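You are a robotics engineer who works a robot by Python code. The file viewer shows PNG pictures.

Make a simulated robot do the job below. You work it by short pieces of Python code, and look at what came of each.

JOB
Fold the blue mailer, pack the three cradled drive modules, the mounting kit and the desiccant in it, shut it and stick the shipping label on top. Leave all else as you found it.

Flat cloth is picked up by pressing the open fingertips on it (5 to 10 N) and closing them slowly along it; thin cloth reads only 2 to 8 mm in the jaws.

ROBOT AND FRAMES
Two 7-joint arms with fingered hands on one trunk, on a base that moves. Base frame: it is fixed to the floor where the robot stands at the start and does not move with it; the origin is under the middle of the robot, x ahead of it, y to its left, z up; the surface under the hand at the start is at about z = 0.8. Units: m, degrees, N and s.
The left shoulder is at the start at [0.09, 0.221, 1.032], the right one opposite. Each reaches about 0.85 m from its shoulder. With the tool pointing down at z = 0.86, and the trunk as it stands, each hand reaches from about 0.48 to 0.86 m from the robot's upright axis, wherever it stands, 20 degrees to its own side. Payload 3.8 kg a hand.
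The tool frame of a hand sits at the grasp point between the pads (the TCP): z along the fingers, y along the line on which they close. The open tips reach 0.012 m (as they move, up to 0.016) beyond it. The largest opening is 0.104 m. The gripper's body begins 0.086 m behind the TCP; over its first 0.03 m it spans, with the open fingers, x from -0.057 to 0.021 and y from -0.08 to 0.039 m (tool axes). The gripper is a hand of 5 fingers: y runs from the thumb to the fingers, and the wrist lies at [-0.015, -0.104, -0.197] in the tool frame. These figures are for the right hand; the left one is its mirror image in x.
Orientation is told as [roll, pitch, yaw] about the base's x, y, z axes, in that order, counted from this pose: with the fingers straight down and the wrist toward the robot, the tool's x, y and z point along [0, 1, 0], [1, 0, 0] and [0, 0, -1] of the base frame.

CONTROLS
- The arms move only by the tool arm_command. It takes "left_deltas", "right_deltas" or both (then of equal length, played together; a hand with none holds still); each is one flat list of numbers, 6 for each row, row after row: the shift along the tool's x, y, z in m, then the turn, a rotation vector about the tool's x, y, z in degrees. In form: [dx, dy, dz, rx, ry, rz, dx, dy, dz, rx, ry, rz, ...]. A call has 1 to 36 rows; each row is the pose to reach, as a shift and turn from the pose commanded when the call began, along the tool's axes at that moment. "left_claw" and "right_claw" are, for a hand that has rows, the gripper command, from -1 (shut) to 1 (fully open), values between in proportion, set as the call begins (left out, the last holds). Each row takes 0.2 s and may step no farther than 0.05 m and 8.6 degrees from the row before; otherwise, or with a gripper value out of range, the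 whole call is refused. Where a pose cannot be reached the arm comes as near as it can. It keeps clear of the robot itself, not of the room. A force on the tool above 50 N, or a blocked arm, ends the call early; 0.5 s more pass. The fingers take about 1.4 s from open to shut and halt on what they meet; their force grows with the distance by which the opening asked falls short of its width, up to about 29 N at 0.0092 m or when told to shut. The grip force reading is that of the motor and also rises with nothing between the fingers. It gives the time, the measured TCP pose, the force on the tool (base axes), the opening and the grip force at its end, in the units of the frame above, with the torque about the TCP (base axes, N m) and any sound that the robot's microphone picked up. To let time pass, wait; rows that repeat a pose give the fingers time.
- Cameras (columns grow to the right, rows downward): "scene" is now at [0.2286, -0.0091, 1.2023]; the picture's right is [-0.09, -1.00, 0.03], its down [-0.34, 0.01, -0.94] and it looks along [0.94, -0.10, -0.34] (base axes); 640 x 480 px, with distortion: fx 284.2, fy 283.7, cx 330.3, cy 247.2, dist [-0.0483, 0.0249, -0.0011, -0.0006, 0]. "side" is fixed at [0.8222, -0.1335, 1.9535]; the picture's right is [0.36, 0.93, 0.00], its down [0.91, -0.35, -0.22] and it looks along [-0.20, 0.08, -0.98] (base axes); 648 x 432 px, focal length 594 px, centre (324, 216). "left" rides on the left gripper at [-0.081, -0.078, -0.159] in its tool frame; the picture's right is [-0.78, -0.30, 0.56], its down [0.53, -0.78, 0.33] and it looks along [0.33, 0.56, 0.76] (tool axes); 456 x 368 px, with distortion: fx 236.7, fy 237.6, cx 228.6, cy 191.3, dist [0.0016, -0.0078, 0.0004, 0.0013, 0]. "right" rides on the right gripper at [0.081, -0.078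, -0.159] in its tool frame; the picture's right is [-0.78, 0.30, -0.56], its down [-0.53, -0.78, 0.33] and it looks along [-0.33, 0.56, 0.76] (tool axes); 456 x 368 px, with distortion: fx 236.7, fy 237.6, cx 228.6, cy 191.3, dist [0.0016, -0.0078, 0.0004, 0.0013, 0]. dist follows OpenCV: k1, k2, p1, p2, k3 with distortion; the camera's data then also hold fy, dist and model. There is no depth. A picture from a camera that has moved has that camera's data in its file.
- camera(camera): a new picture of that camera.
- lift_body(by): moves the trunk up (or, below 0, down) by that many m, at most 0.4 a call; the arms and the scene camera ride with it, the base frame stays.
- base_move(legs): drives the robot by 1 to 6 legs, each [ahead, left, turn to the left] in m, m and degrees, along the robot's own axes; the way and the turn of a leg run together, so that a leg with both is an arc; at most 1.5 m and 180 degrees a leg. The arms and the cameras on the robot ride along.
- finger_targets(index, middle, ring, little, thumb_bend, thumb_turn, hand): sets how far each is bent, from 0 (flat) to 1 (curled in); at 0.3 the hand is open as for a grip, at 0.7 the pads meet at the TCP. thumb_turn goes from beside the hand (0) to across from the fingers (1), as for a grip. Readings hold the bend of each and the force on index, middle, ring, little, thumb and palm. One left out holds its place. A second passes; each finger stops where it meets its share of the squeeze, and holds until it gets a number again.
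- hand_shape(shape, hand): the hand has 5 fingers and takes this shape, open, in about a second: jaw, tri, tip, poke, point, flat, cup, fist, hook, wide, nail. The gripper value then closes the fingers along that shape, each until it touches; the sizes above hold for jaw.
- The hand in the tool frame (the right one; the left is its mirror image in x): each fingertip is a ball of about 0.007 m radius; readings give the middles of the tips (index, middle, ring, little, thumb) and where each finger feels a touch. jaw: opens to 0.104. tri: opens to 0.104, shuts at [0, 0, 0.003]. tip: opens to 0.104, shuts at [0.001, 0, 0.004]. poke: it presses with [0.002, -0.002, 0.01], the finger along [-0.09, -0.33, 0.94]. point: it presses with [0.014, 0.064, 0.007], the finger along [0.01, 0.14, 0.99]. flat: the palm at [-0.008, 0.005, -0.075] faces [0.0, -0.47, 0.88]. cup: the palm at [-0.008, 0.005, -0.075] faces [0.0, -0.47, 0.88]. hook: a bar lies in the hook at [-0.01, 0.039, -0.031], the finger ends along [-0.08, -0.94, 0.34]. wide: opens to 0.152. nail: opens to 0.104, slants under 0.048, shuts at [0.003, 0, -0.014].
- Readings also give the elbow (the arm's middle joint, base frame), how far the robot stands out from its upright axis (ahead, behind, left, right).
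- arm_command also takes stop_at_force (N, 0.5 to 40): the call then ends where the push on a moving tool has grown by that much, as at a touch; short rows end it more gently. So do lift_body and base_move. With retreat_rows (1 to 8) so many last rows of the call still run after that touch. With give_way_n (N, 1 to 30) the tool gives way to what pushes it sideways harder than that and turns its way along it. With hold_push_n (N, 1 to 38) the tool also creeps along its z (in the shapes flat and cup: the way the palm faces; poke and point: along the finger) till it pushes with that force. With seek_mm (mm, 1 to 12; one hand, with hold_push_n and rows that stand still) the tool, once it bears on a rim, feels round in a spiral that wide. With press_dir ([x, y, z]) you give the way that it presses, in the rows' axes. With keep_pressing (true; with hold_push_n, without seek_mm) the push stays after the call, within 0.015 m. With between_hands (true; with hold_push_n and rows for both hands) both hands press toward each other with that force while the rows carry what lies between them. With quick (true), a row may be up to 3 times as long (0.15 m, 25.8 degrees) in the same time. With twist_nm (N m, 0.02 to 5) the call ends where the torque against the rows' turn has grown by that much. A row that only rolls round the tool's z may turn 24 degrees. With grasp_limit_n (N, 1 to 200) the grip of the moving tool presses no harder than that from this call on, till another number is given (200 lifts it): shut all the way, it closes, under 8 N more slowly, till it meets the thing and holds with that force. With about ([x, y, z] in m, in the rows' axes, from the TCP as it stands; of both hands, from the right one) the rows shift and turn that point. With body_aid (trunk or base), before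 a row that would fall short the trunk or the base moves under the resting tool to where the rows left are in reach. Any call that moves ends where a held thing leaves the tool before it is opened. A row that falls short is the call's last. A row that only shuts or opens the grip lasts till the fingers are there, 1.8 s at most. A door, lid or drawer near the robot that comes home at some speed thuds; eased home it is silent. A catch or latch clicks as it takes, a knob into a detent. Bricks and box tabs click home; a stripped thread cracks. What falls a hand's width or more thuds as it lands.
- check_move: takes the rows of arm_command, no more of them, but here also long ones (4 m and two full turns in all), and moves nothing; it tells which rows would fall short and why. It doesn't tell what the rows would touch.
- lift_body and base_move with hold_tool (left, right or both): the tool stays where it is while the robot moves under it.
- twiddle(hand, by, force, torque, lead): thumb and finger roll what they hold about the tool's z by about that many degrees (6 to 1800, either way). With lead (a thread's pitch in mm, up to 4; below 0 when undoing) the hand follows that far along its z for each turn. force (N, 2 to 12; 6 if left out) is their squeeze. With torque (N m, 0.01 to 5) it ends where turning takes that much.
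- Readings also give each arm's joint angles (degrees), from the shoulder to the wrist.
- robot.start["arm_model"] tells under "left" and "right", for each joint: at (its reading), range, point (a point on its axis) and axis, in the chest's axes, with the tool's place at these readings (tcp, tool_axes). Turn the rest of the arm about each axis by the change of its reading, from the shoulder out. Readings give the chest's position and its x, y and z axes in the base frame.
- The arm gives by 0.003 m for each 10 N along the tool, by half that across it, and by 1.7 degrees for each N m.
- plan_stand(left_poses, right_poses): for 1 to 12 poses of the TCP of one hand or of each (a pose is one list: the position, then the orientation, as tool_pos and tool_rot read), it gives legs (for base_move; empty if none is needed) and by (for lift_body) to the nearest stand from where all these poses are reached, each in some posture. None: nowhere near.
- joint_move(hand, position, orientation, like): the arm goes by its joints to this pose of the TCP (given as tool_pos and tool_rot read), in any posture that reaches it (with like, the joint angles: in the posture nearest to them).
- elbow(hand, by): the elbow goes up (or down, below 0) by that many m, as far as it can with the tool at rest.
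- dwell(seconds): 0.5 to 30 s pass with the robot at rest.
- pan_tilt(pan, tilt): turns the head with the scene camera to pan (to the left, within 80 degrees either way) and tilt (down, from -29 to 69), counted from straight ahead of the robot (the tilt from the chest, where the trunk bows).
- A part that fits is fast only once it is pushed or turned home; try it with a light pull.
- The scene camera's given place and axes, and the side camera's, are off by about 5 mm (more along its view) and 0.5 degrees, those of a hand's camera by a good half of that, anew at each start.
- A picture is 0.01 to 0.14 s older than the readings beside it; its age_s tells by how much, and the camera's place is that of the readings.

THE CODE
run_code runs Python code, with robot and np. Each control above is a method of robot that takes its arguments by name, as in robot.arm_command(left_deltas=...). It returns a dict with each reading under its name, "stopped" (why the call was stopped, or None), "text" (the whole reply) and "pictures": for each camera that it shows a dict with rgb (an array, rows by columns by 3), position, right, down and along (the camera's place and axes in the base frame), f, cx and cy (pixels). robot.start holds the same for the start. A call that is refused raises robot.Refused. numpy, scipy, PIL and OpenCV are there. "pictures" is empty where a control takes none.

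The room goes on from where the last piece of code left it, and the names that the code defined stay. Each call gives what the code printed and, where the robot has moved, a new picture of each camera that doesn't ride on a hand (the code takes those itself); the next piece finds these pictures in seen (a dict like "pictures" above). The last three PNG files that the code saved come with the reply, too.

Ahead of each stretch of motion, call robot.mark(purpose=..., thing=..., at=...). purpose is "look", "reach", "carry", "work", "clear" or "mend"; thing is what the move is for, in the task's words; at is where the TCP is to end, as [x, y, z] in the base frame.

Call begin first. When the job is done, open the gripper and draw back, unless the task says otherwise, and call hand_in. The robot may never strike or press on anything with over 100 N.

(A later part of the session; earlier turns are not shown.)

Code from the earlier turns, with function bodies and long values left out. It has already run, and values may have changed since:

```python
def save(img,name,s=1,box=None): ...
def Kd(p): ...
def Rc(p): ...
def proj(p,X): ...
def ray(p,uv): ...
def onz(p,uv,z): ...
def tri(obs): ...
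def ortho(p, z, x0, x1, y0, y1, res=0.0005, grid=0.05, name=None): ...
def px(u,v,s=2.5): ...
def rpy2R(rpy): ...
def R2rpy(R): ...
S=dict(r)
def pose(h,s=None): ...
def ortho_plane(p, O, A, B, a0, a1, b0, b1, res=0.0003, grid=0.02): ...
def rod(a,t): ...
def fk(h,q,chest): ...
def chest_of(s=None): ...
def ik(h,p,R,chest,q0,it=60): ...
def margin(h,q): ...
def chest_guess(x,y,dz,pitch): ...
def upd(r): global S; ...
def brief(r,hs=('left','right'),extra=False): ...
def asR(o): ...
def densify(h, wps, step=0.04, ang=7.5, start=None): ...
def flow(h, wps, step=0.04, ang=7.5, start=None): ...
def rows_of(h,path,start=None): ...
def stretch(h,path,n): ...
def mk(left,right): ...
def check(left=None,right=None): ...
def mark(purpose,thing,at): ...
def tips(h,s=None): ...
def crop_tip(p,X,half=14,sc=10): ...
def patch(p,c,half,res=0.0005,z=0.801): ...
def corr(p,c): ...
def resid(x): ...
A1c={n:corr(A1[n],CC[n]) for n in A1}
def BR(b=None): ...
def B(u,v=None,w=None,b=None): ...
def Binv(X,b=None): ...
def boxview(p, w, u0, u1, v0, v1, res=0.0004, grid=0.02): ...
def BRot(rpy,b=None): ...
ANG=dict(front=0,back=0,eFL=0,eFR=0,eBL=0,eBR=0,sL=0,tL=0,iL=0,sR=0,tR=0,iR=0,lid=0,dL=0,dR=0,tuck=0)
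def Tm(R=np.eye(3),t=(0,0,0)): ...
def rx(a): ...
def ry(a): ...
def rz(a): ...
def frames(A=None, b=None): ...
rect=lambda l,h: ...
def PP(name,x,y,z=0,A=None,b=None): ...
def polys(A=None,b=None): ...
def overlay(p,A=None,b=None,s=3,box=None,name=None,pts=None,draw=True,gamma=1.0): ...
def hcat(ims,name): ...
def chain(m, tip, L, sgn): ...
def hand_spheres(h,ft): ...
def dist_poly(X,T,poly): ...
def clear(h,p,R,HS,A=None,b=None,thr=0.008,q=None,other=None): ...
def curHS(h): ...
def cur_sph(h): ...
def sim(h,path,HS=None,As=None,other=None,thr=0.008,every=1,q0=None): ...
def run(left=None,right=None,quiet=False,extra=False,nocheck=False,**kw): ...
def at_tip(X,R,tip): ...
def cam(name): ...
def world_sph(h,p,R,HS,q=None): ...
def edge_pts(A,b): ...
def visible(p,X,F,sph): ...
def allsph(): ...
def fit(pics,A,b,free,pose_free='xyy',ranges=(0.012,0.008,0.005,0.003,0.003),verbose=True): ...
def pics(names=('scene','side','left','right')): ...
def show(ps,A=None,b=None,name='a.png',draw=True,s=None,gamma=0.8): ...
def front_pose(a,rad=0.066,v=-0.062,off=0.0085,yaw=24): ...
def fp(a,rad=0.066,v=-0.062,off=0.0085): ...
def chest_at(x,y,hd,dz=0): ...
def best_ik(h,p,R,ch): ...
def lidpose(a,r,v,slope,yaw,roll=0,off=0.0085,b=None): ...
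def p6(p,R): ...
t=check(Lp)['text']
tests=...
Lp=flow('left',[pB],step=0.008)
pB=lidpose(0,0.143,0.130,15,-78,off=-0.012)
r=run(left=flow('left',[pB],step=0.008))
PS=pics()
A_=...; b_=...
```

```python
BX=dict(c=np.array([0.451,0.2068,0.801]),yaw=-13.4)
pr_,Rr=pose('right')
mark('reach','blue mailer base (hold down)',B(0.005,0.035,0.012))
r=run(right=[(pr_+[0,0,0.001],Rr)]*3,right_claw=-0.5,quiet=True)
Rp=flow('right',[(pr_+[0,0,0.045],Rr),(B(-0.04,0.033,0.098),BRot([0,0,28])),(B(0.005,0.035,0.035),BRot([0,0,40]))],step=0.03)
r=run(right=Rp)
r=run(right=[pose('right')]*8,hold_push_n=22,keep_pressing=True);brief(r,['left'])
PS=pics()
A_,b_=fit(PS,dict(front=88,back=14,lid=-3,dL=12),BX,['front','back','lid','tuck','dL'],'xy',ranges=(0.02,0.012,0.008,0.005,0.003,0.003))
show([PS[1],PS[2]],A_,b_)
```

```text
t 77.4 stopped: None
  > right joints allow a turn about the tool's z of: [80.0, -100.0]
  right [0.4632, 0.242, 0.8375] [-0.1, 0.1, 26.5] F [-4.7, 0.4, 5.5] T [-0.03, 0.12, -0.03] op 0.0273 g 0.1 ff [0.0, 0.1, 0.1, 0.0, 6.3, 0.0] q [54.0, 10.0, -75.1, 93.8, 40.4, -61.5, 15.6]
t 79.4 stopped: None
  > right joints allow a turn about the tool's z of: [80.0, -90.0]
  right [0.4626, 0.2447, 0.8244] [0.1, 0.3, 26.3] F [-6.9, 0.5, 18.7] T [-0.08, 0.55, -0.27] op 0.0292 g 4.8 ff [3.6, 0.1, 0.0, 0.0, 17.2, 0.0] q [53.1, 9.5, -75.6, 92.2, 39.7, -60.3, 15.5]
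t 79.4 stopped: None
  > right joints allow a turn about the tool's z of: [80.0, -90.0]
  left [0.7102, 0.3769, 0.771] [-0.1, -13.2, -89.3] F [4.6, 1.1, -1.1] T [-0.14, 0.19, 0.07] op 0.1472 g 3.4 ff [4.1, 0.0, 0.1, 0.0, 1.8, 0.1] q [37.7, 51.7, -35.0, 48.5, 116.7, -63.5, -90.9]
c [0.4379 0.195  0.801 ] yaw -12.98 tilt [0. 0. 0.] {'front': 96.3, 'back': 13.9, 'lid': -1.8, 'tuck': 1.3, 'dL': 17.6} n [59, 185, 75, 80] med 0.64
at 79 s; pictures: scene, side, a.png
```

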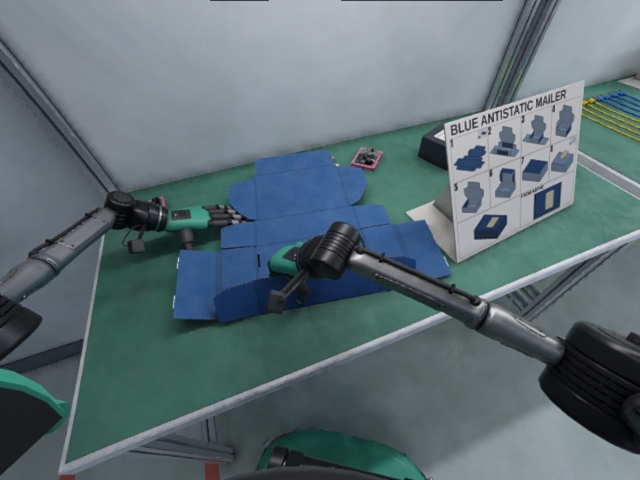

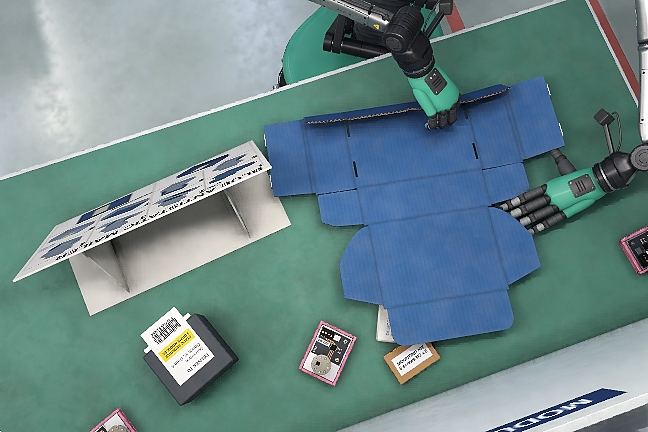

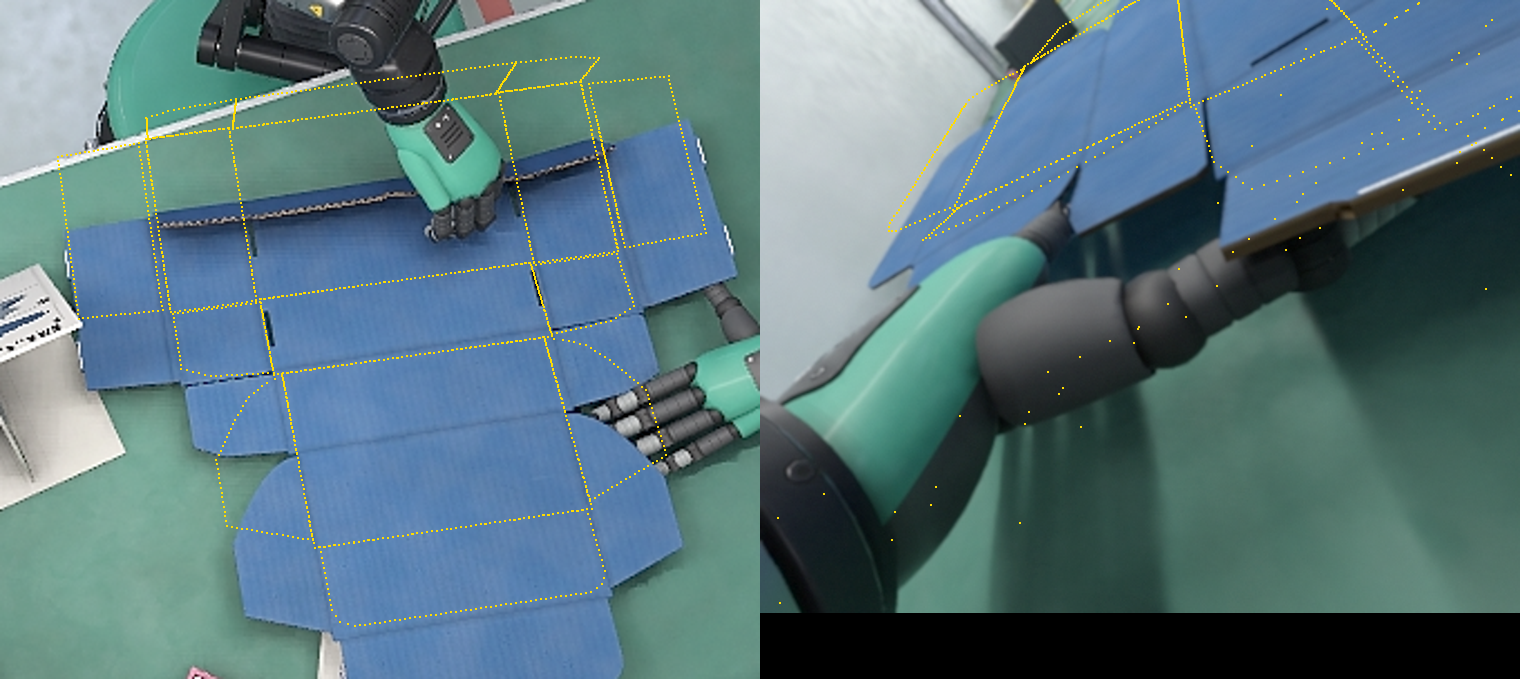

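```python
b0=dict(c=np.array([0.515,0.197,0.808]),yaw=-12,tilt=ry(-5))
A_,b_=fit(PS,dict(front=112,back=0,lid=-2,dL=3,sL=8),b0,['front','back','lid','tuck','dL','sL','sR','eBL'],'all',ranges=(0.025,0.02,0.012,0.008,0.005,0.003,0.003))
show([PS[1],PS[2]],A_,b_);show([PS[0],PS[3]],A_,b_,'b.png')
print(Binv(tips('left'),b_),Binv(tips('right'),b_));print(polys(A_,b_)['iR'])
print(clear('right',*pose('right'),curHS('right'),A_,b_));print(clear('left',*pose('left'),curHS('left'),A_,b_))
hcat([overlay(A1c['side'],s=3,box=(200,110,450,400),draw=False),overlay(PS[1],s=3,box=(200,110,450,400),draw=False)],'c.png')
```

```text
c [0.5065 0.1775 0.8106] yaw -12.01 tilt [-0.3 -5.5  0. ] {'front': 117.2, 'back': 1.9, 'lid': -1.8, 'tuck': 0.2, 'dL': 2.0, 'sL': 12.4, 'sR': 1.0, 'eBL': 9.0} n [273, 493, 154, 155] med 0.48
[[0.1687 0.1496 0.0064]
 [0.1902 0.1436 0.0033]
 [0.2092 0.1577 0.0055]
 [0.2254 0.1862 0.0123]
 [0.045  0.254  0.0262]] [[-0.0444  0.0735  0.0105]
 [-0.0355  0.06    0.0094]
 [-0.0267  0.0446  0.0136]
 [-0.0157  0.0336  0.0257]
 [-0.0794  0.0442  0.0103]]
[[ 0.382  -0.0143  0.8062]
 [ 0.369  -0.0892  0.8082]
 [ 0.5228 -0.1219  0.8234]
 [ 0.5417 -0.0483  0.822 ]]
index3-base:6 middle3-base:4 ring3-base:7 thumb2-front:7 thumb3-front:-6
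index1-eBL:1 index2-eBL:0 index3-eBL:2 thumb2-iL:-4 thumb3-iL:-3 index2-dL:7 index3-dL:6 middle2-dL:4 middle3-dL:4 ring2-dL:4 ring3-dL:4 little2-dL:3 little3-dL:3 middle3-table:7
at 79 s; pictures: a.png, b.png, c.png
```

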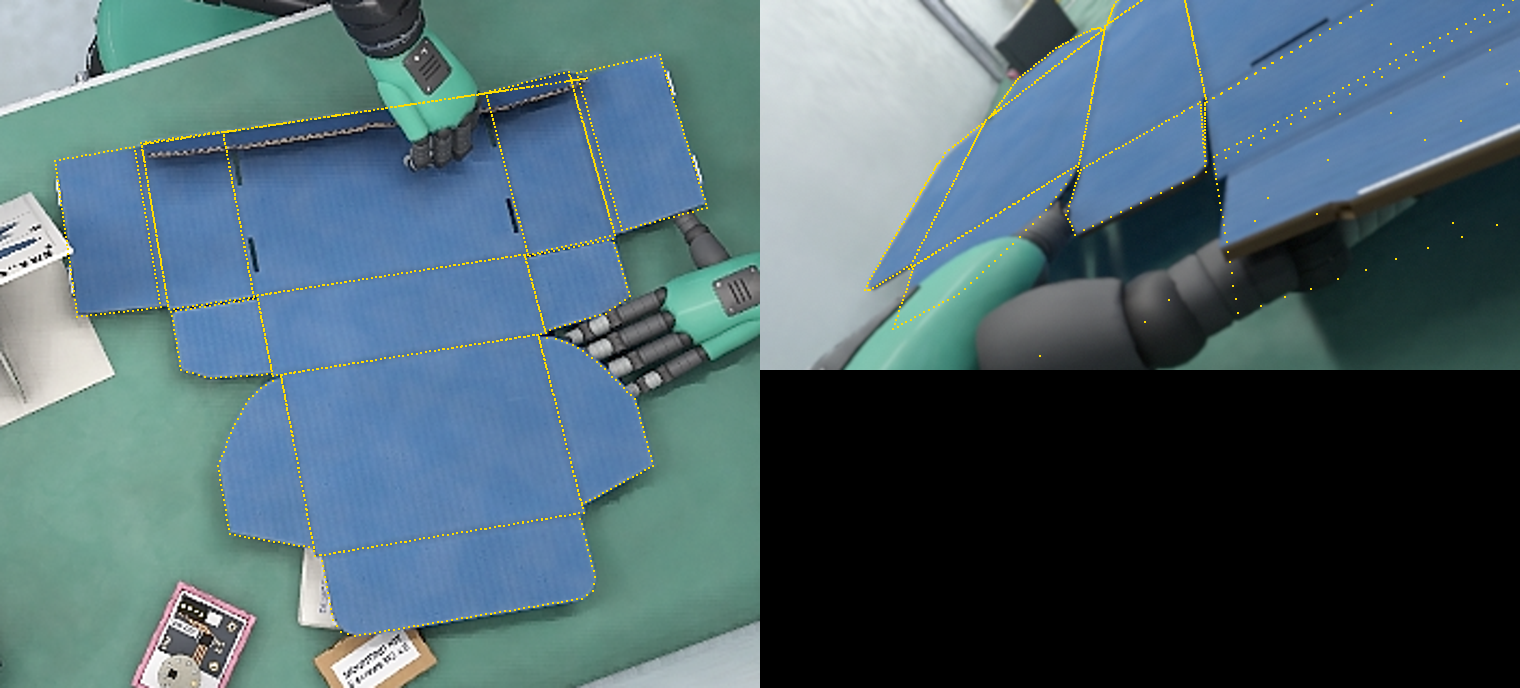

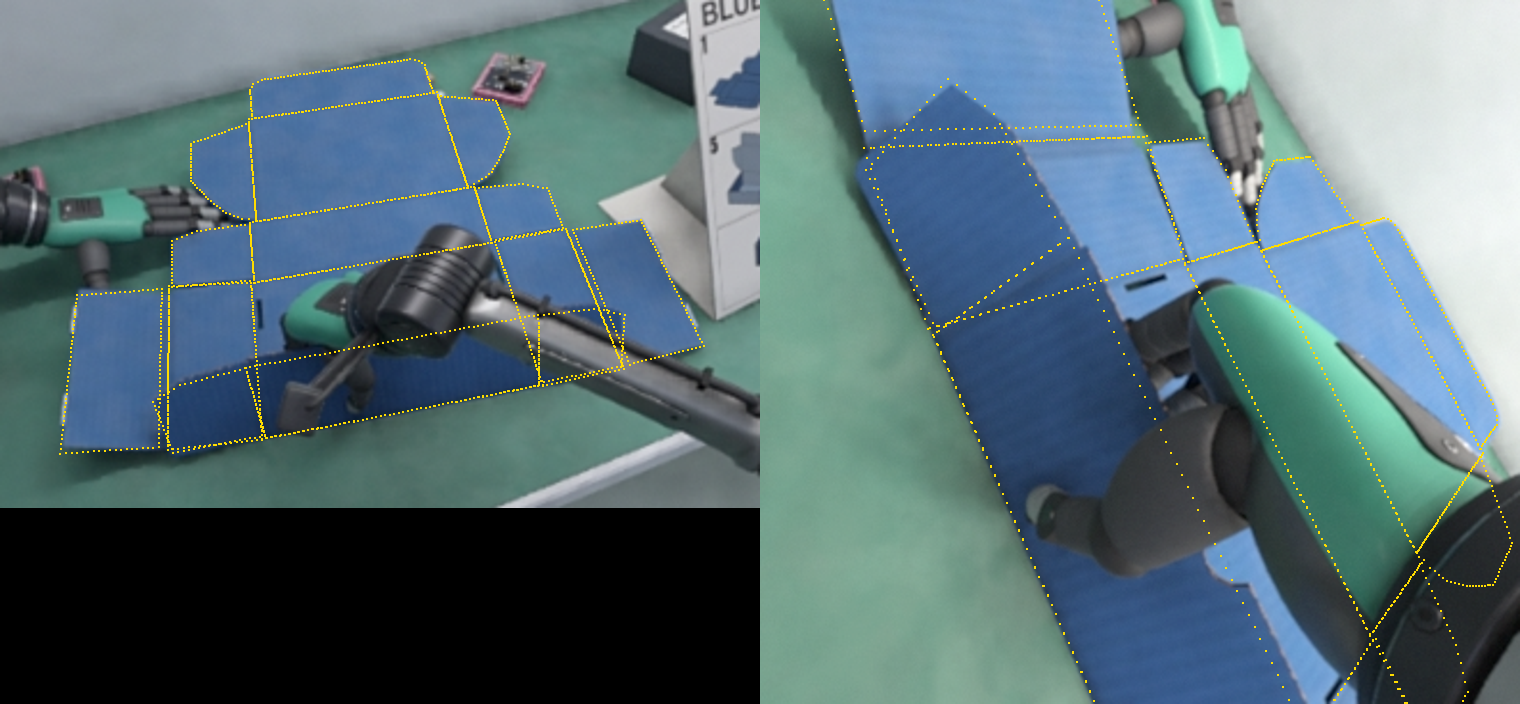

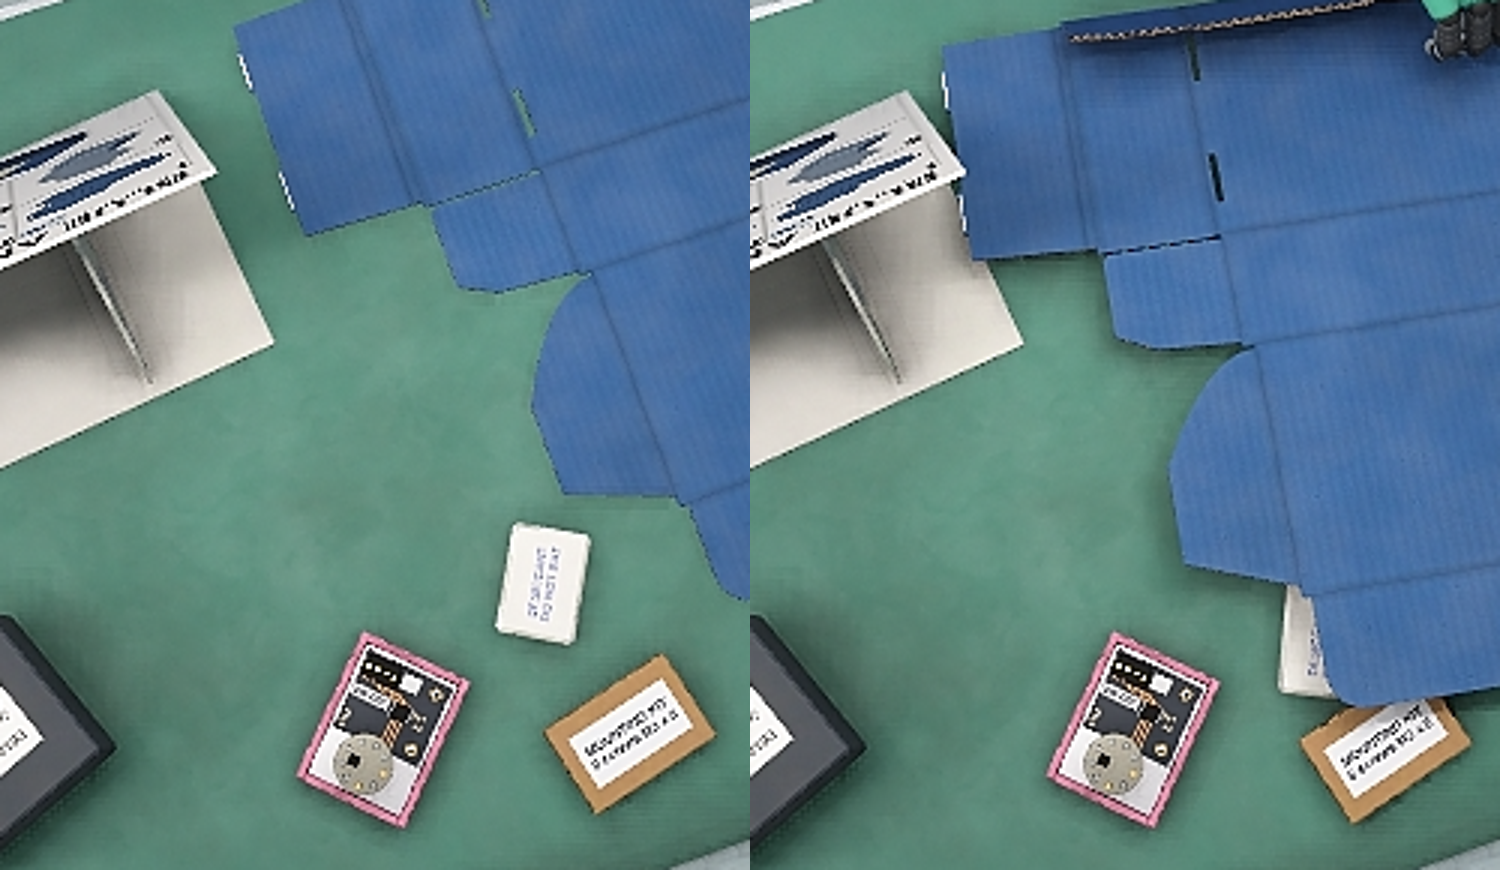

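```python
BX=dict(c=np.array([0.5055,0.178,0.801]),yaw=-12.0)
pr_,Rr=pose('right');U=BR()[:,0];V=BR()[:,1];Z=np.array([0,0,1.])
def jaw_tips(h,op):
    t=np.array([[0.006,0.007,0.004],[-0.011,0.007,0.004],[-0.027,0.008,0],[-0.042,0.01,-0.012],[0,-0.008,0.003]])
    o=np.array([[0.006,0.059,0.003],[-0.011,0.059,0.004],[-0.028,0.06,0],[-0.043,0.057,-0.019],[0,-0.06,0.002]])
    t=t+(o-t)*op/0.104
    if h=='left':t[:,0]*=-1
    return t
def jawHS(h,op): return hand_spheres(h,jaw_tips(h,op))
R1=densify('right',[(pr_+Z*0.006-U*0.003,Rr),(pr_+Z*0.022-U*0.017,Rr),(pr_+Z*0.05-U*0.022,Rr),(pr_+Z*0.082-U*0.022,Rr)],step=0.035)
A1_={**A_,'front':92}
q=sim('right',R1,As=A1_,thr=0.01)
st=R1[-1]
R2=flow('right',[(B(-0.04,0.03,0.108),BRot([0,0,55])),(B(-0.008,0.025,0.085),BRot([0,0,62])),(B(-0.006,0.025,0.03),BRot([0,0,62]))],step=0.03,start=st)
HS=jawHS('right',0.07)
for p,R in R2: print(Binv(p).round(3),clear('right',p,R,HS,A1_,b_,thr=0.012))
print(clear('right',B(-0.006,0.025,0.013),BRot([0,0,62]),HS,dict(back=88,lid=10),thr=0.015))
```

```text
0 [-0.059  0.056  0.029] e0 j2:33 thumb1-front:-5 thumb2-front:-3 thumb3-front:-8
1 [-0.073  0.056  0.045] e0 j2:35 thumb3-front:5
2 [-0.078  0.056  0.073] e0 j2:35 index3-front:8
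3 [-0.078  0.056  0.105] e0 j2:34 
[-0.064  0.043  0.107] 
[-0.048  0.033  0.108] 
[-0.026  0.027  0.103] 
[-0.008  0.025  0.084] 
[-0.006  0.025  0.057] 
[-0.006  0.025  0.03 ] index3-base:8 middle3-base:5 ring3-base:8 thumb3-base:12
index2-base:14 index3-base:1 middle2-base:14 middle3-base:0 ring3-base:4 thumb3-base:2 index3-table:4 middle3-table:3 ring3-table:7 thumb3-table:5
at 79 s; pictures: none, as the robot has not moved
```

```python
mark('mend','blue mailer front wall (let go)',R1[-1][0])
r=run(right=R1);brief(r,['left'])
PS=pics()
A_,b_=fit(PS,{**A_,'front':88,'eBL':0,'sL':6},b_,['front','back','lid','tuck','dL','sL','sR','eBL'],'all',ranges=(0.02,0.012,0.008,0.005,0.003,0.003))
show([PS[1],PS[2]],A_,b_);print(Binv(tips('left'),b_),Binv(tips('right'),b_))
```

```text
t 80.5 stopped: stopped in row 4 (right hand): the held thing left the tool; the commanded pose is now the measured one
  > right joints allow a turn about the tool's z of: [90.0, -110.0]
  > stopped in row 4 (right hand): the held thing left the tool; the commanded pose is now the measured one
  right [0.4449, 0.2453, 0.8537] [-0.1, 0.0, 26.5] F [0.3, 0.1, -0.4] T [-0.01, -0.01, 0.01] op 0.0251 g 0.0 ff [0.0, 0.0, 0.1, 0.0, 0.3, 0.0] q [53.1, 12.2, -74.1, 100.3, 39.0, -65.0, 18.0]
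t 80.5 stopped: stopped in row 4 (right hand): the held thing left the tool; the commanded pose is now the measured one
  > right joints allow a turn about the tool's z of: [90.0, -110.0]
  > stopped in row 4 (right hand): the held thing left the tool; the commanded pose is now the measured one
  left [0.7102, 0.3751, 0.7675] [-0.2, -13.1, -89.5] F [-0.1, -0.2, -0.1] T [-0.03, -0.01, -0.07] op 0.1536 g 0.5 ff [0.2, 0.0, 0.0, 0.0, 0.5, 0.0] q [37.4, 51.9, -35.0, 49.1, 116.7, -63.3, -90.7]
c [0.5057 0.1726 0.8147] yaw -10.70 tilt [ 4.8 -1.7  0. ] {'front': 96.8, 'back': 2.3, 'lid': -0.3, 'tuck': -11.6, 'dL': -8.0, 'sL': 4.6, 'sR': 4.5, 'eBL': 1.0} n [245, 501, 236, 194] med 0.51
[[ 0.17    0.148  -0.0019]
 [ 0.1934  0.1421 -0.0045]
 [ 0.2121  0.156  -0.0018]
 [ 0.2296  0.1838  0.0044]
 [ 0.0487  0.2648  0.0172]] [[-0.0608  0.0764  0.0359]
 [-0.0504  0.063   0.0353]
 [-0.0393  0.0505  0.039 ]
 [-0.0293  0.039   0.051 ]
 [-0.0904  0.0468  0.0363]]
at 81 s; pictures: scene, side, a.png
```

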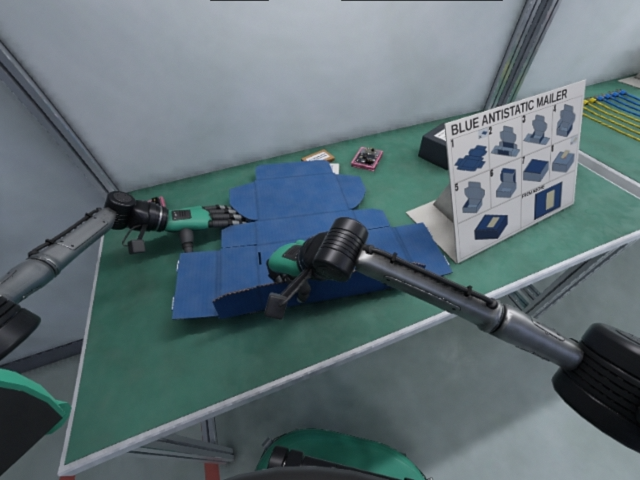

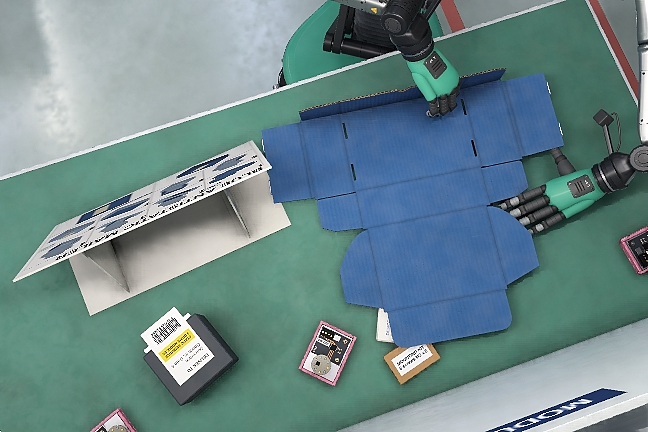

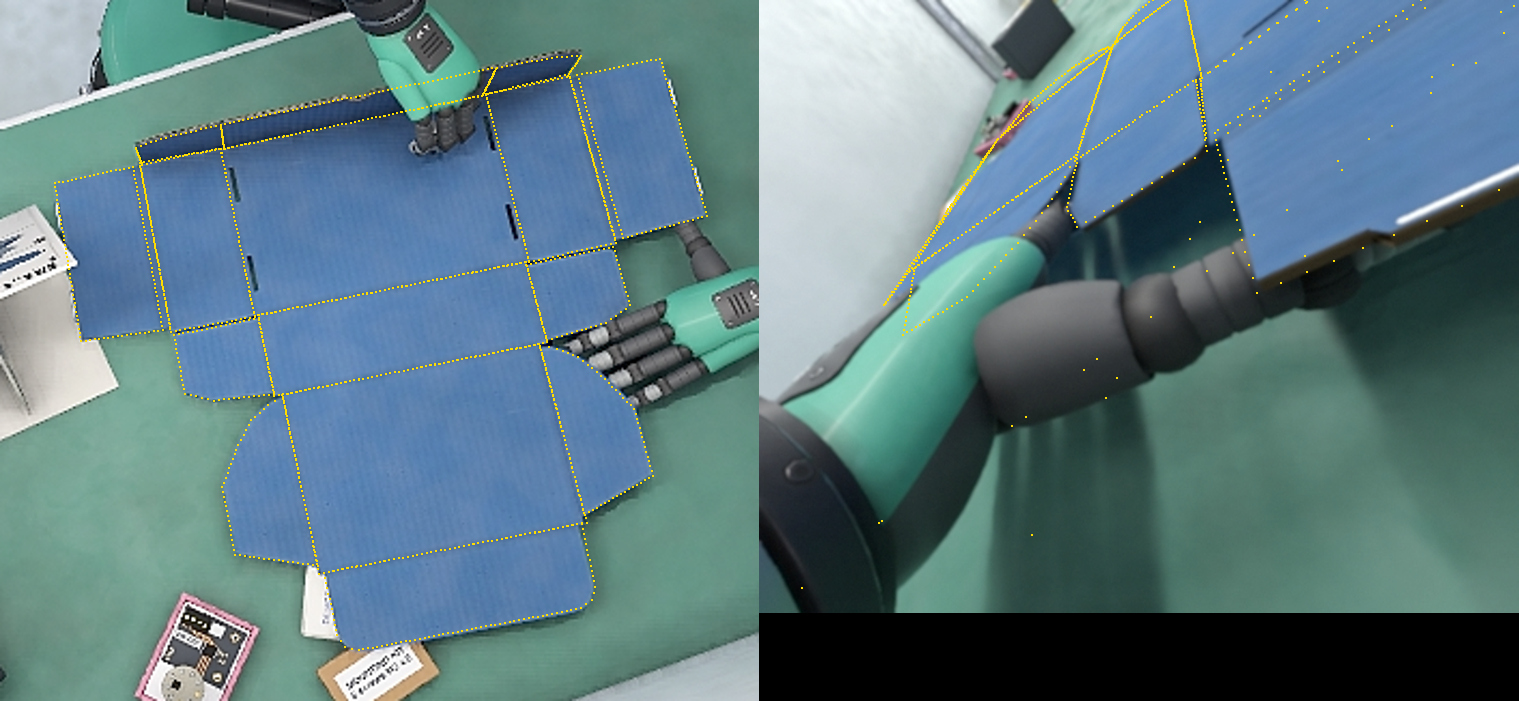

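```python
BX=dict(c=np.array([0.505,0.174,0.801]),yaw=-10.7)
pr_,Rr=pose('right');U=BR()[:,0];V=BR()[:,1]
HS=jawHS('right',0.07)
R2=flow('right',[(pr_+Z*0.04-U*0.004,Rr),(pr_+Z*0.072-U*0.002,Rr),(B(-0.04,0.035,0.128),BRot([0,0,55])),(B(-0.006,0.028,0.105),BRot([0,0,62])),(B(-0.004,0.028,0.04),BRot([0,0,62]))],step=0.025)
bad=[(i,clear('right',p,R,HS,A_,b_,thr=0.008)) for i,(p,R) in enumerate(R2)];print([b for b in bad if b[1]])
assert not any('front' in b[1] for b in bad[1:])
mark('mend','blue mailer base (hold down)',B(-0.004,0.028,0.013))
r=run(right=R2,right_claw=0.35)
assert r['stopped'] is None
r=run(right=flow('right',[(B(-0.004,0.028,0.022),None)],step=0.009)+[(B(-0.004,0.028,0.022),pose('right')[1])]*6,hold_push_n=12,keep_pressing=True,extra=True);brief(r,['left'])
PS=pics()
A_,b_=fit(PS,dict(front=90,back=7,lid=-2,dL=5,sL=14,eBL=8),BX,['front','back','lid','tuck','dL','sL','sR','eBL'],'all',ranges=(0.02,0.012,0.008,0.005,0.003,0.003))
show([PS[1],PS[2]],A_,b_);print(Binv(tips('left'),b_),Binv(tips('right'),b_))
```

```text
[(9, 'index3-base:8 middle3-base:7')]
t 83.1 stopped: None
  > right joints allow a turn about the tool's z of: [110.0, -50.0]
  right [0.5062, 0.2025, 0.8402] [-0.1, 0.0, 51.3] F [-0.1, 0.5, -0.6] T [-0.01, 0.05, 0.02] op 0.0708 g 0.1 ff [0.1, 0.0, 0.0, 0.0, 0.0, 0.0] q [59.3, 4.9, -68.9, 72.6, 69.0, -60.7, -31.2]
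t 85.2 stopped: None
  > right joints allow a turn about the tool's z of: [110.0, -40.0]
  right [0.5078, 0.2019, 0.8143] [-0.4, -0.4, 51.2] F [-0.4, -2.9, 12.8] T [0.08, -0.04, -0.07] op 0.0708 g 0.0 ff [2.5, 5.8, 0.0, 0.1, 4.4, 0.1] q [57.3, 3.9, -69.3, 69.2, 68.5, -57.9, -34.1]
    bend [0.43, 0.44, 0.43, 0.44, 0.43, 0.99] tips [[0.0061, 0.0422, 0.004], [-0.011, 0.0426, 0.0038], [-0.0279, 0.0429, -0.0005], [-0.0417, 0.043, -0.013], [-0.0001, -0.0434, 0.0024]]
t 85.2 stopped: None
  > right joints allow a turn about the tool's z of: [110.0, -40.0]
  left [0.71, 0.3775, 0.7675] [-0.1, -13.1, -89.7] F [-0.4, 2.7, 0.0] T [-0.06, -0.08, -0.17] op 0.1514 g 1.7 ff [0.0, 1.5, 0.8, 0.0, 1.8, 0.0] q [37.4, 51.7, -35.0, 48.7, 116.7, -63.5, -91.3]
c [0.5048 0.1615 0.7987] yaw -10.80 tilt [ 0.1 -0.6  0. ] {'front': 95.8, 'back': 7.3, 'lid': -1.3, 'tuck': -2.5, 'dL': 10.8, 'sL': 9.3, 'sR': 4.8, 'eBL': 2.2} n [284, 485, 155, 156] med 0.46
[[0.1676 0.1616 0.0142]
 [0.1906 0.1558 0.01  ]
 [0.2116 0.169  0.0135]
 [0.2272 0.1973 0.0206]
 [0.0473 0.2744 0.0401]] [[ 0.0098  0.0803  0.0119]
 [ 0.0251  0.0727  0.0122]
 [ 0.0401  0.065   0.0166]
 [ 0.0522  0.0585  0.0292]
 [-0.0249  0.0018  0.0129]]
at 85 s; pictures: scene, side, a.png
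```

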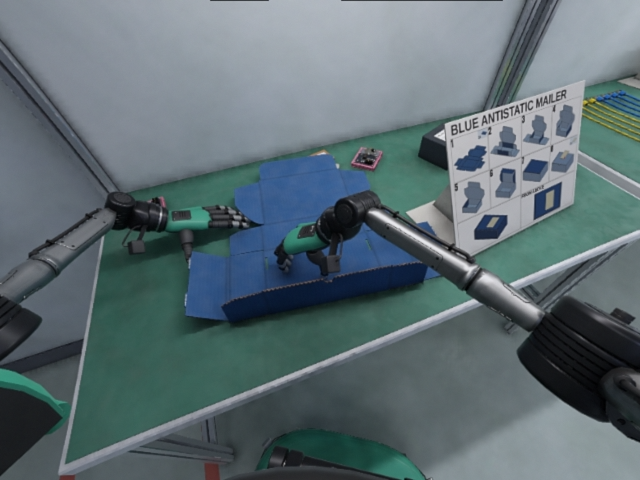

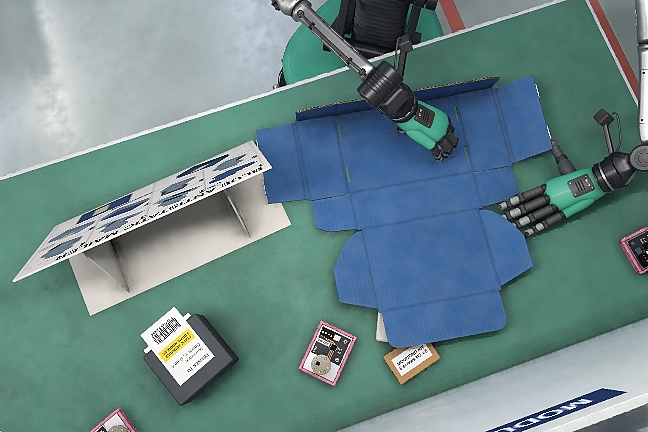

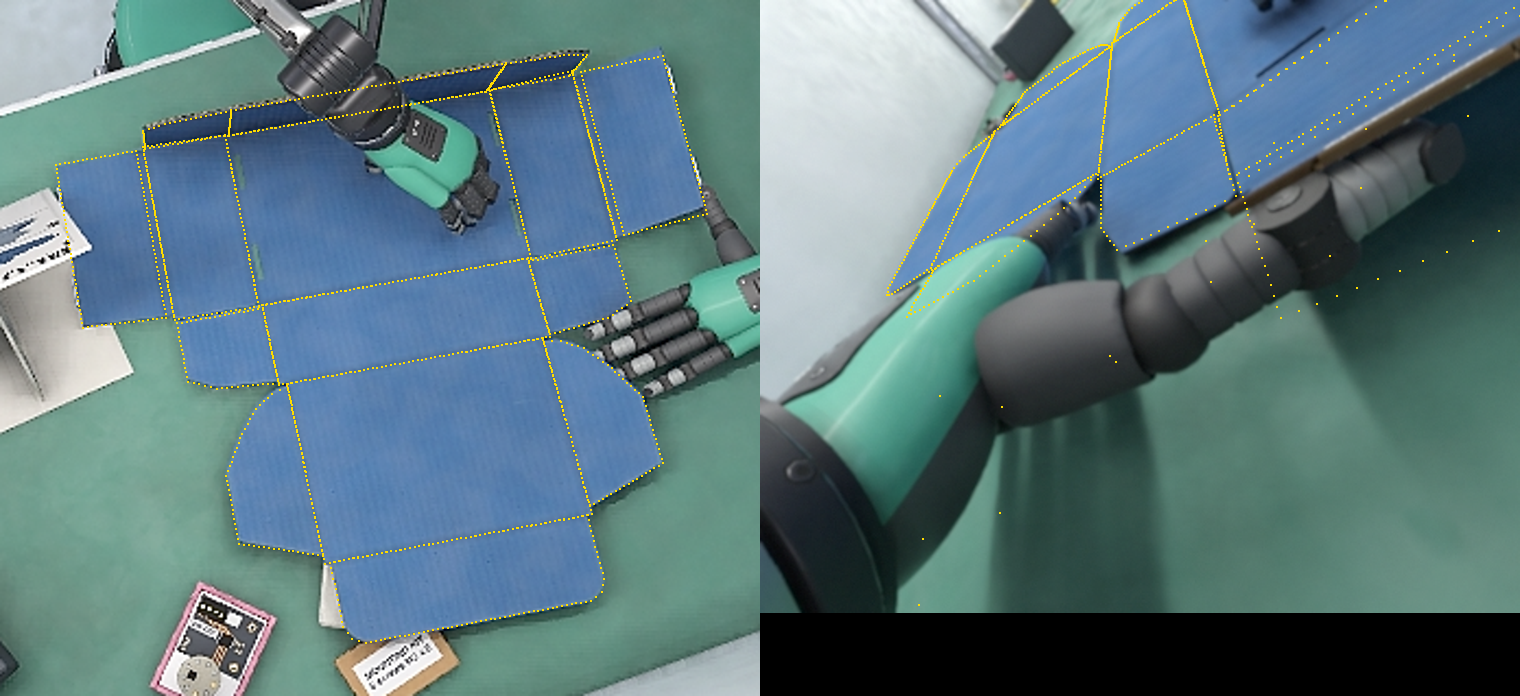

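```python
BX=dict(c=np.array([0.5048,0.1625,0.801]),yaw=-10.8);U=BR()[:,0];V=BR()[:,1]
pl,Rl=pose('left')
mark('mend','blue mailer lid (fingers under it)',pl+U*0.01-V*0.018)
r=run(left=flow('left',[(pl+U*0.01-V*0.018,Rl)],step=0.007));brief(r,['right'])
def rigid(h,c0,c1,dyaw,n):
    p,R=pose(h);return [(c0+(c1-c0)*t+rz(dyaw*t)@(p-c0),rz(dyaw*t)@R) for t in np.arange(1,n+1)/n]
c1=np.array([0.44,0.24,0.801])
Lp=rigid('left',BX['c'],c1,4,10);Rp=rigid('right',BX['c'],c1,4,10)
mark('mend','blue mailer (slide it back)',Rp[-1][0])
r=run(Lp,Rp)
PS=pics()
A_,b_=fit(PS,A_,dict(c=c1,yaw=-7),['front','back','lid','tuck','dL','sL','sR','eBL'],'xy',ranges=(0.03,0.02,0.012,0.008,0.005,0.003,0.003))
show([PS[1],PS[2]],A_,b_);print(Binv(tips('left'),b_),Binv(tips('right'),b_))
```

```text
t 86.3 stopped: None
  > left joints allow a turn about the tool's z of: [10.0, -40.0]
  left [0.716, 0.3584, 0.7699] [0.0, -13.1, -89.9] F [0.2, 2.7, -0.6] T [-0.06, -0.06, -0.26] op 0.1524 g 2.8 ff [0.0, 2.6, 0.6, 0.1, 1.7, 0.1] q [41.0, 48.8, -36.0, 45.4, 114.6, -64.0, -90.9]
t 86.3 stopped: None
  > left joints allow a turn about the tool's z of: [10.0, -40.0]
  right [0.5067, 0.2015, 0.8136] [-0.5, -0.3, 51.1] F [0.3, -2.2, 13.6] T [-0.02, 0.03, -0.1] op 0.0727 g 0.5 ff [0.5, 6.3, 0.0, 0.1, 6.3, 0.1] q [57.3, 3.9, -69.4, 69.3, 68.4, -57.9, -33.9]
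t 88.8 stopped: stopped in row 10 (left hand): the held thing left the tool; the commanded pose is now the measured one
  > left joints allow a turn about the tool's z of: [110.0, -40.0]
  > right joints allow a turn about the tool's z of: [100.0, -70.0]
  > stopped in row 10 (left hand): the held thing left the tool; the commanded pose is now the measured one
  left [0.6525, 0.4325, 0.7662] [0.4, -13.6, -86.6] F [1.2, 0.1, -1.6] T [-0.08, -0.15, -0.06] op 0.1459 g 0.2 ff [0.1, 0.0, 0.1, 0.0, 1.5, 0.1] q [9.5, 67.5, -24.4, 72.6, 130.7, -51.3, -91.9]
  right [0.4522, 0.2667, 0.8152] [-0.2, -0.4, 54.4] F [0.9, 0.2, 2.7] T [0.0, 0.05, 0.03] op 0.0691 g 0.7 ff [0.4, 0.7, 0.0, 0.0, 1.8, 0.0] q [52.9, 6.8, -73.5, 85.1, 60.5, -59.3, -22.7]
c [0.4541 0.2083 0.801 ] yaw -10.94 tilt [0. 0. 0.] {'front': 94.9, 'back': 1.9, 'lid': 3.8, 'tuck': -10.1, 'dL': -4.0, 'sL': 7.3, 'sR': 1.4, 'eBL': 2.8} n [270, 489, 156, 107] med 0.53
[[0.1635 0.1697 0.0112]
 [0.1878 0.1656 0.0087]
 [0.2062 0.1797 0.0125]
 [0.2209 0.2089 0.018 ]
 [0.0382 0.2654 0.0461]] [[-0.0009  0.0968  0.01  ]
 [ 0.0148  0.0904  0.0112]
 [ 0.0303  0.0843  0.0151]
 [ 0.0428  0.0786  0.0276]
 [-0.0309  0.0193  0.011 ]]
at 89 s; pictures: scene, side, a.png
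```

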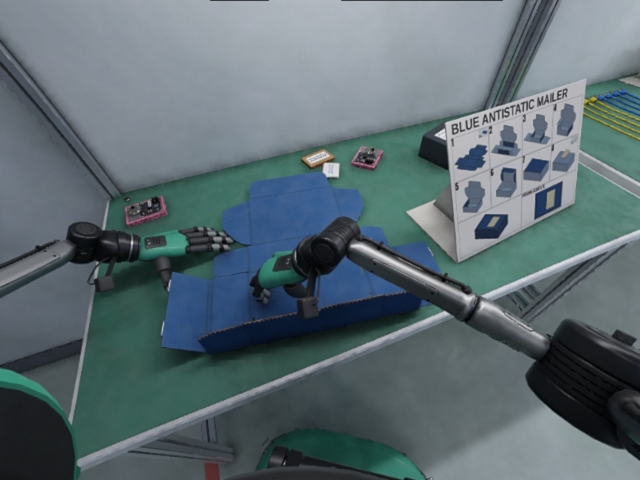

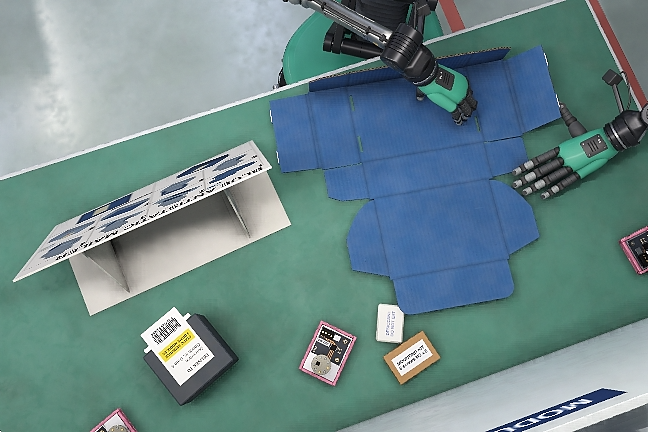

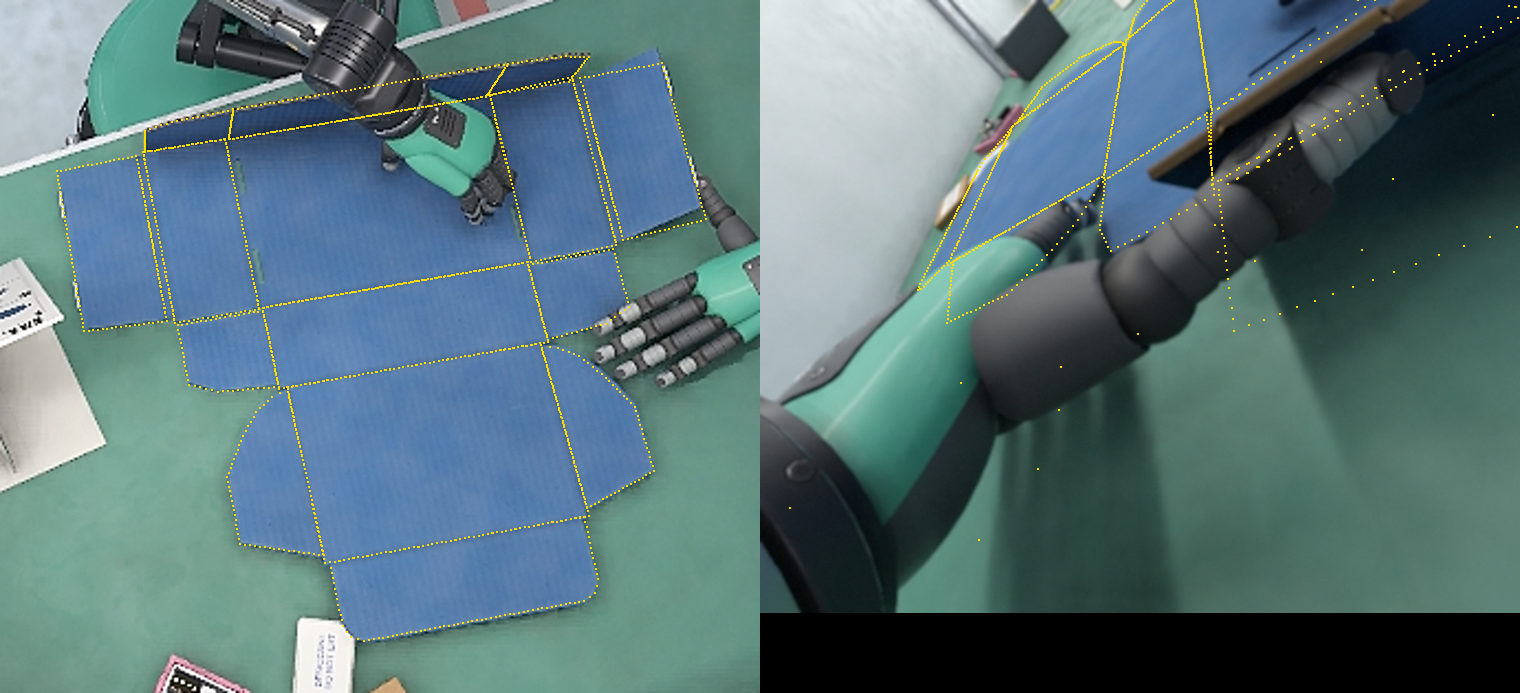

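```python
BX=dict(c=np.array([0.4541,0.2083,0.801]),yaw=-10.9);U=BR()[:,0];V=BR()[:,1]
pl,Rl=pose('left')
tgt=(B(0.235,0.235,0.06),BRot([0,-8,-68]))
mark('mend','blue mailer lid (new approach)',tgt[0])
Lp=flow('left',[(pl+V*0.035+U*0.012+Z*0.006,Rl),(pl+V*0.04+U*0.04+Z*0.05,Rl),tgt],step=0.025)
sim('left',Lp,As=dict(front=95),thr=0.005)
r=run(left=Lp)
if r['stopped']: print('again');r=run(left=flow('left',[(pose('left')[0]+V*0.01+U*0.02+Z*0.04,Rl),tgt],step=0.03))
c1=np.array([0.432,0.228,0.801])
Rp=[pose('right')]*2+rigid('right',BX['c'],c1,6,6)
mark('mend','blue mailer (square it)',Rp[-1][0])
r=run(right=Rp,hold_push_n=9,keep_pressing=True)
r=upd(robot.hand_shape(shape='nail',hand='left'))
PS=pics()
A_,b_=fit(PS,dict(front=95),dict(c=c1,yaw=-6),['front','back','lid','sL'],'xy',ranges=(0.025,0.02,0.012,0.008,0.005,0.003,0.003))
show([PS[1],PS[2]],A_,b_);print(Binv(tips('right'),b_),S['left_fingertips'])
```

```text
0 [ 0.157  0.28  -0.033] e0 j5:33 middle3-table:4
7 [0.235 0.235 0.06 ] e0 j5:53 
t 91.8 stopped: None
  > left joints allow a turn about the tool's z of: [50.0, -30.0]
  left [0.7281, 0.3967, 0.8588] [-0.5, -7.5, -78.9] F [0.0, -0.3, 0.0] T [0.03, -0.01, -0.03] op 0.1468 g 0.0 ff [0.1, 0.0, 0.0, 0.0, 0.0, 0.0] q [35.9, 65.6, -33.5, 68.8, 110.7, -57.8, -64.8]
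t 93.8 stopped: None
  > right joints allow a turn about the tool's z of: [100.0, -70.0]
  right [0.4256, 0.2855, 0.8155] [-0.9, -0.5, 60.3] F [3.2, -3.2, 9.9] T [-0.15, -0.01, 0.07] op 0.072 g 0.0 ff [0.0, 4.6, 0.0, 0.0, 5.8, 0.0] q [51.7, 8.0, -75.1, 89.5, 61.3, -60.2, -25.7]
c [0.4537 0.2088 0.801 ] yaw -10.93 tilt [0. 0. 0.] {'front': 70.5, 'back': 2.6, 'lid': -0.7, 'sL': 4.3} n [300, 455, 123, 120] med 0.46
[[-0.0343  0.1123  0.0108]
 [-0.0182  0.1075  0.0109]
 [-0.002   0.1019  0.0154]
 [ 0.0109  0.0976  0.0281]
 [-0.0572  0.0288  0.0108]] [[-0.0007, 0.0585, 0.0021], [0.0093, -0.0039, -0.0468], [0.0246, -0.0069, -0.0529], [0.0384, -0.0085, -0.0557], [-0.0044, -0.0602, 0.0024]]
at 95 s; pictures: scene, side, a.png
```

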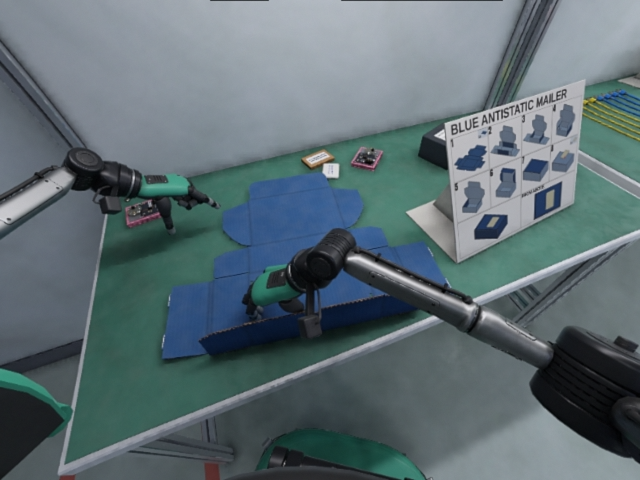

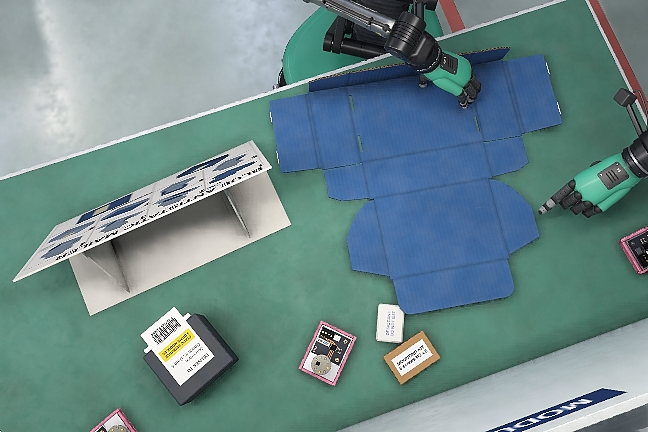

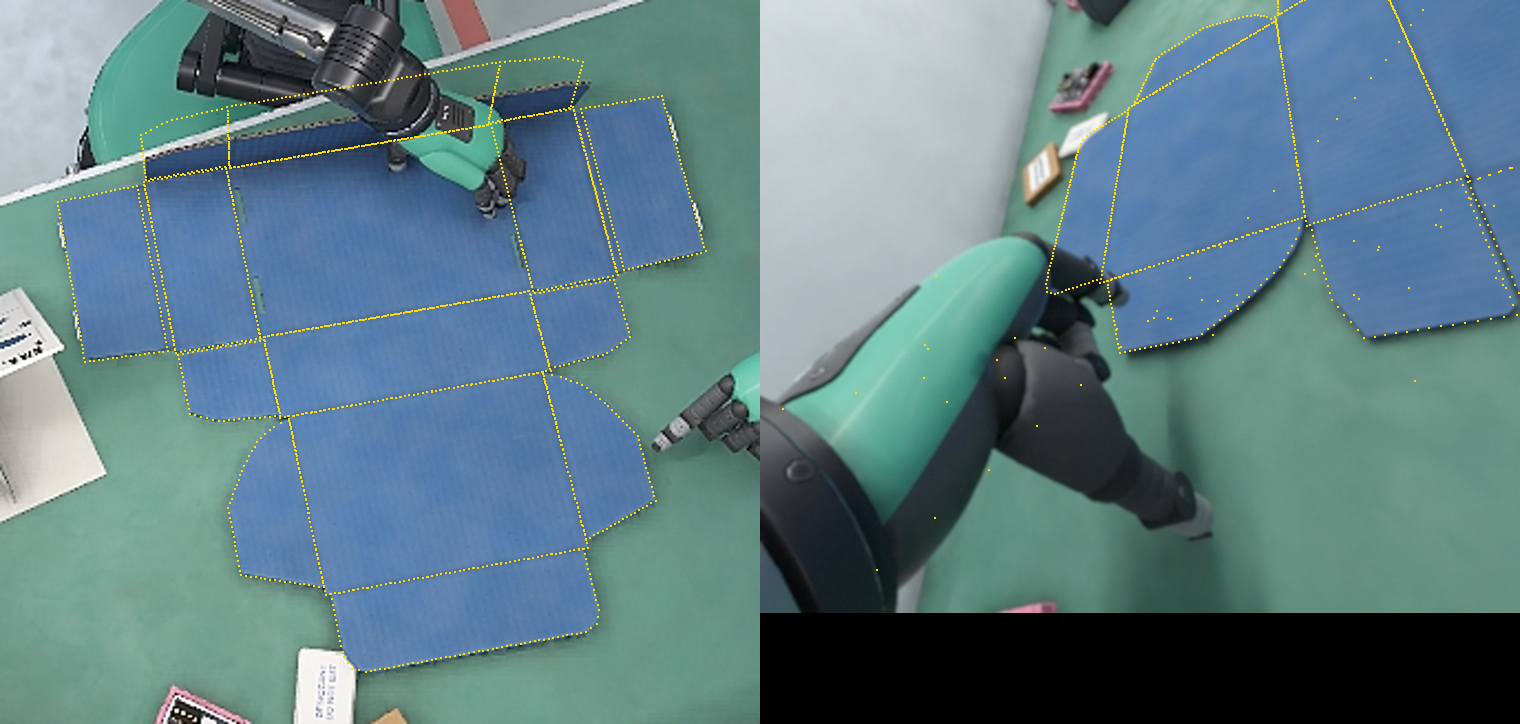

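```python
A_,b_=fit(PS,dict(front=95,back=2,sL=4),b_,['front','back','lid','tuck','dL','sL','iL'],'xy',ranges=(0.006,0.004,0.003,0.002))
BX=dict(b_);U=BR()[:,0];V=BR()[:,1];ANG.update({k:A_[k] for k in('front','back','sL')})
print(Binv([PP('dL',0.069,y,0,A_) for y in(-0.073,-0.134)]))
hcat([overlay(PS[2],A_,s=5,box=(190,110,380,250),draw=d) for d in(False,True)],'a.png')
NT={'right':np.array([[0.002,0.0263,-0.0136],[-0.0099,-0.0042,-0.0467],[-0.0252,-0.0071,-0.0553],[-0.0367,-0.0084,-0.0621],[0.001,-0.0285,-0.0148]])}
NT['left']=NT['right']*[-1,1,1]
for yw in(-55,-65,-75):
    R=BRot([0,-9,yw]);p=at_tip(B(0.275,0.185,0.008),R,NT['left'][4]);b=best_ik('left',p,R,chest_of());print(yw,p,b[0],b[1].round())
```

```text
c [0.4535 0.2085 0.801 ] yaw -10.84 tilt [0. 0. 0.] {'front': 95.0, 'back': 2.8, 'lid': -1.2, 'tuck': 0.9, 'dL': -0.1, 'sL': 1.9, 'iL': 5.5} n [286, 494, 123, 107] med 0.44
[[0.2356 0.1865 0.0069]
 [0.2966 0.1865 0.0086]]
-55 [0.7718 0.3111 0.7988] (np.True_, np.float64(51.86709881406172)) [ 44.  47. -36.  54.  93. -47. -54.]
-65 [0.7668 0.3092 0.7988] (np.True_, np.float64(42.64099754397483)) [ 56.  48. -56.  45. 115. -50. -71.]
-75 [0.7616 0.3082 0.7988] (np.True_, np.float64(29.500071364083325)) [ 56.  39. -38.  32. 102. -65. -84.]
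at 95 s; pictures: a.png
```

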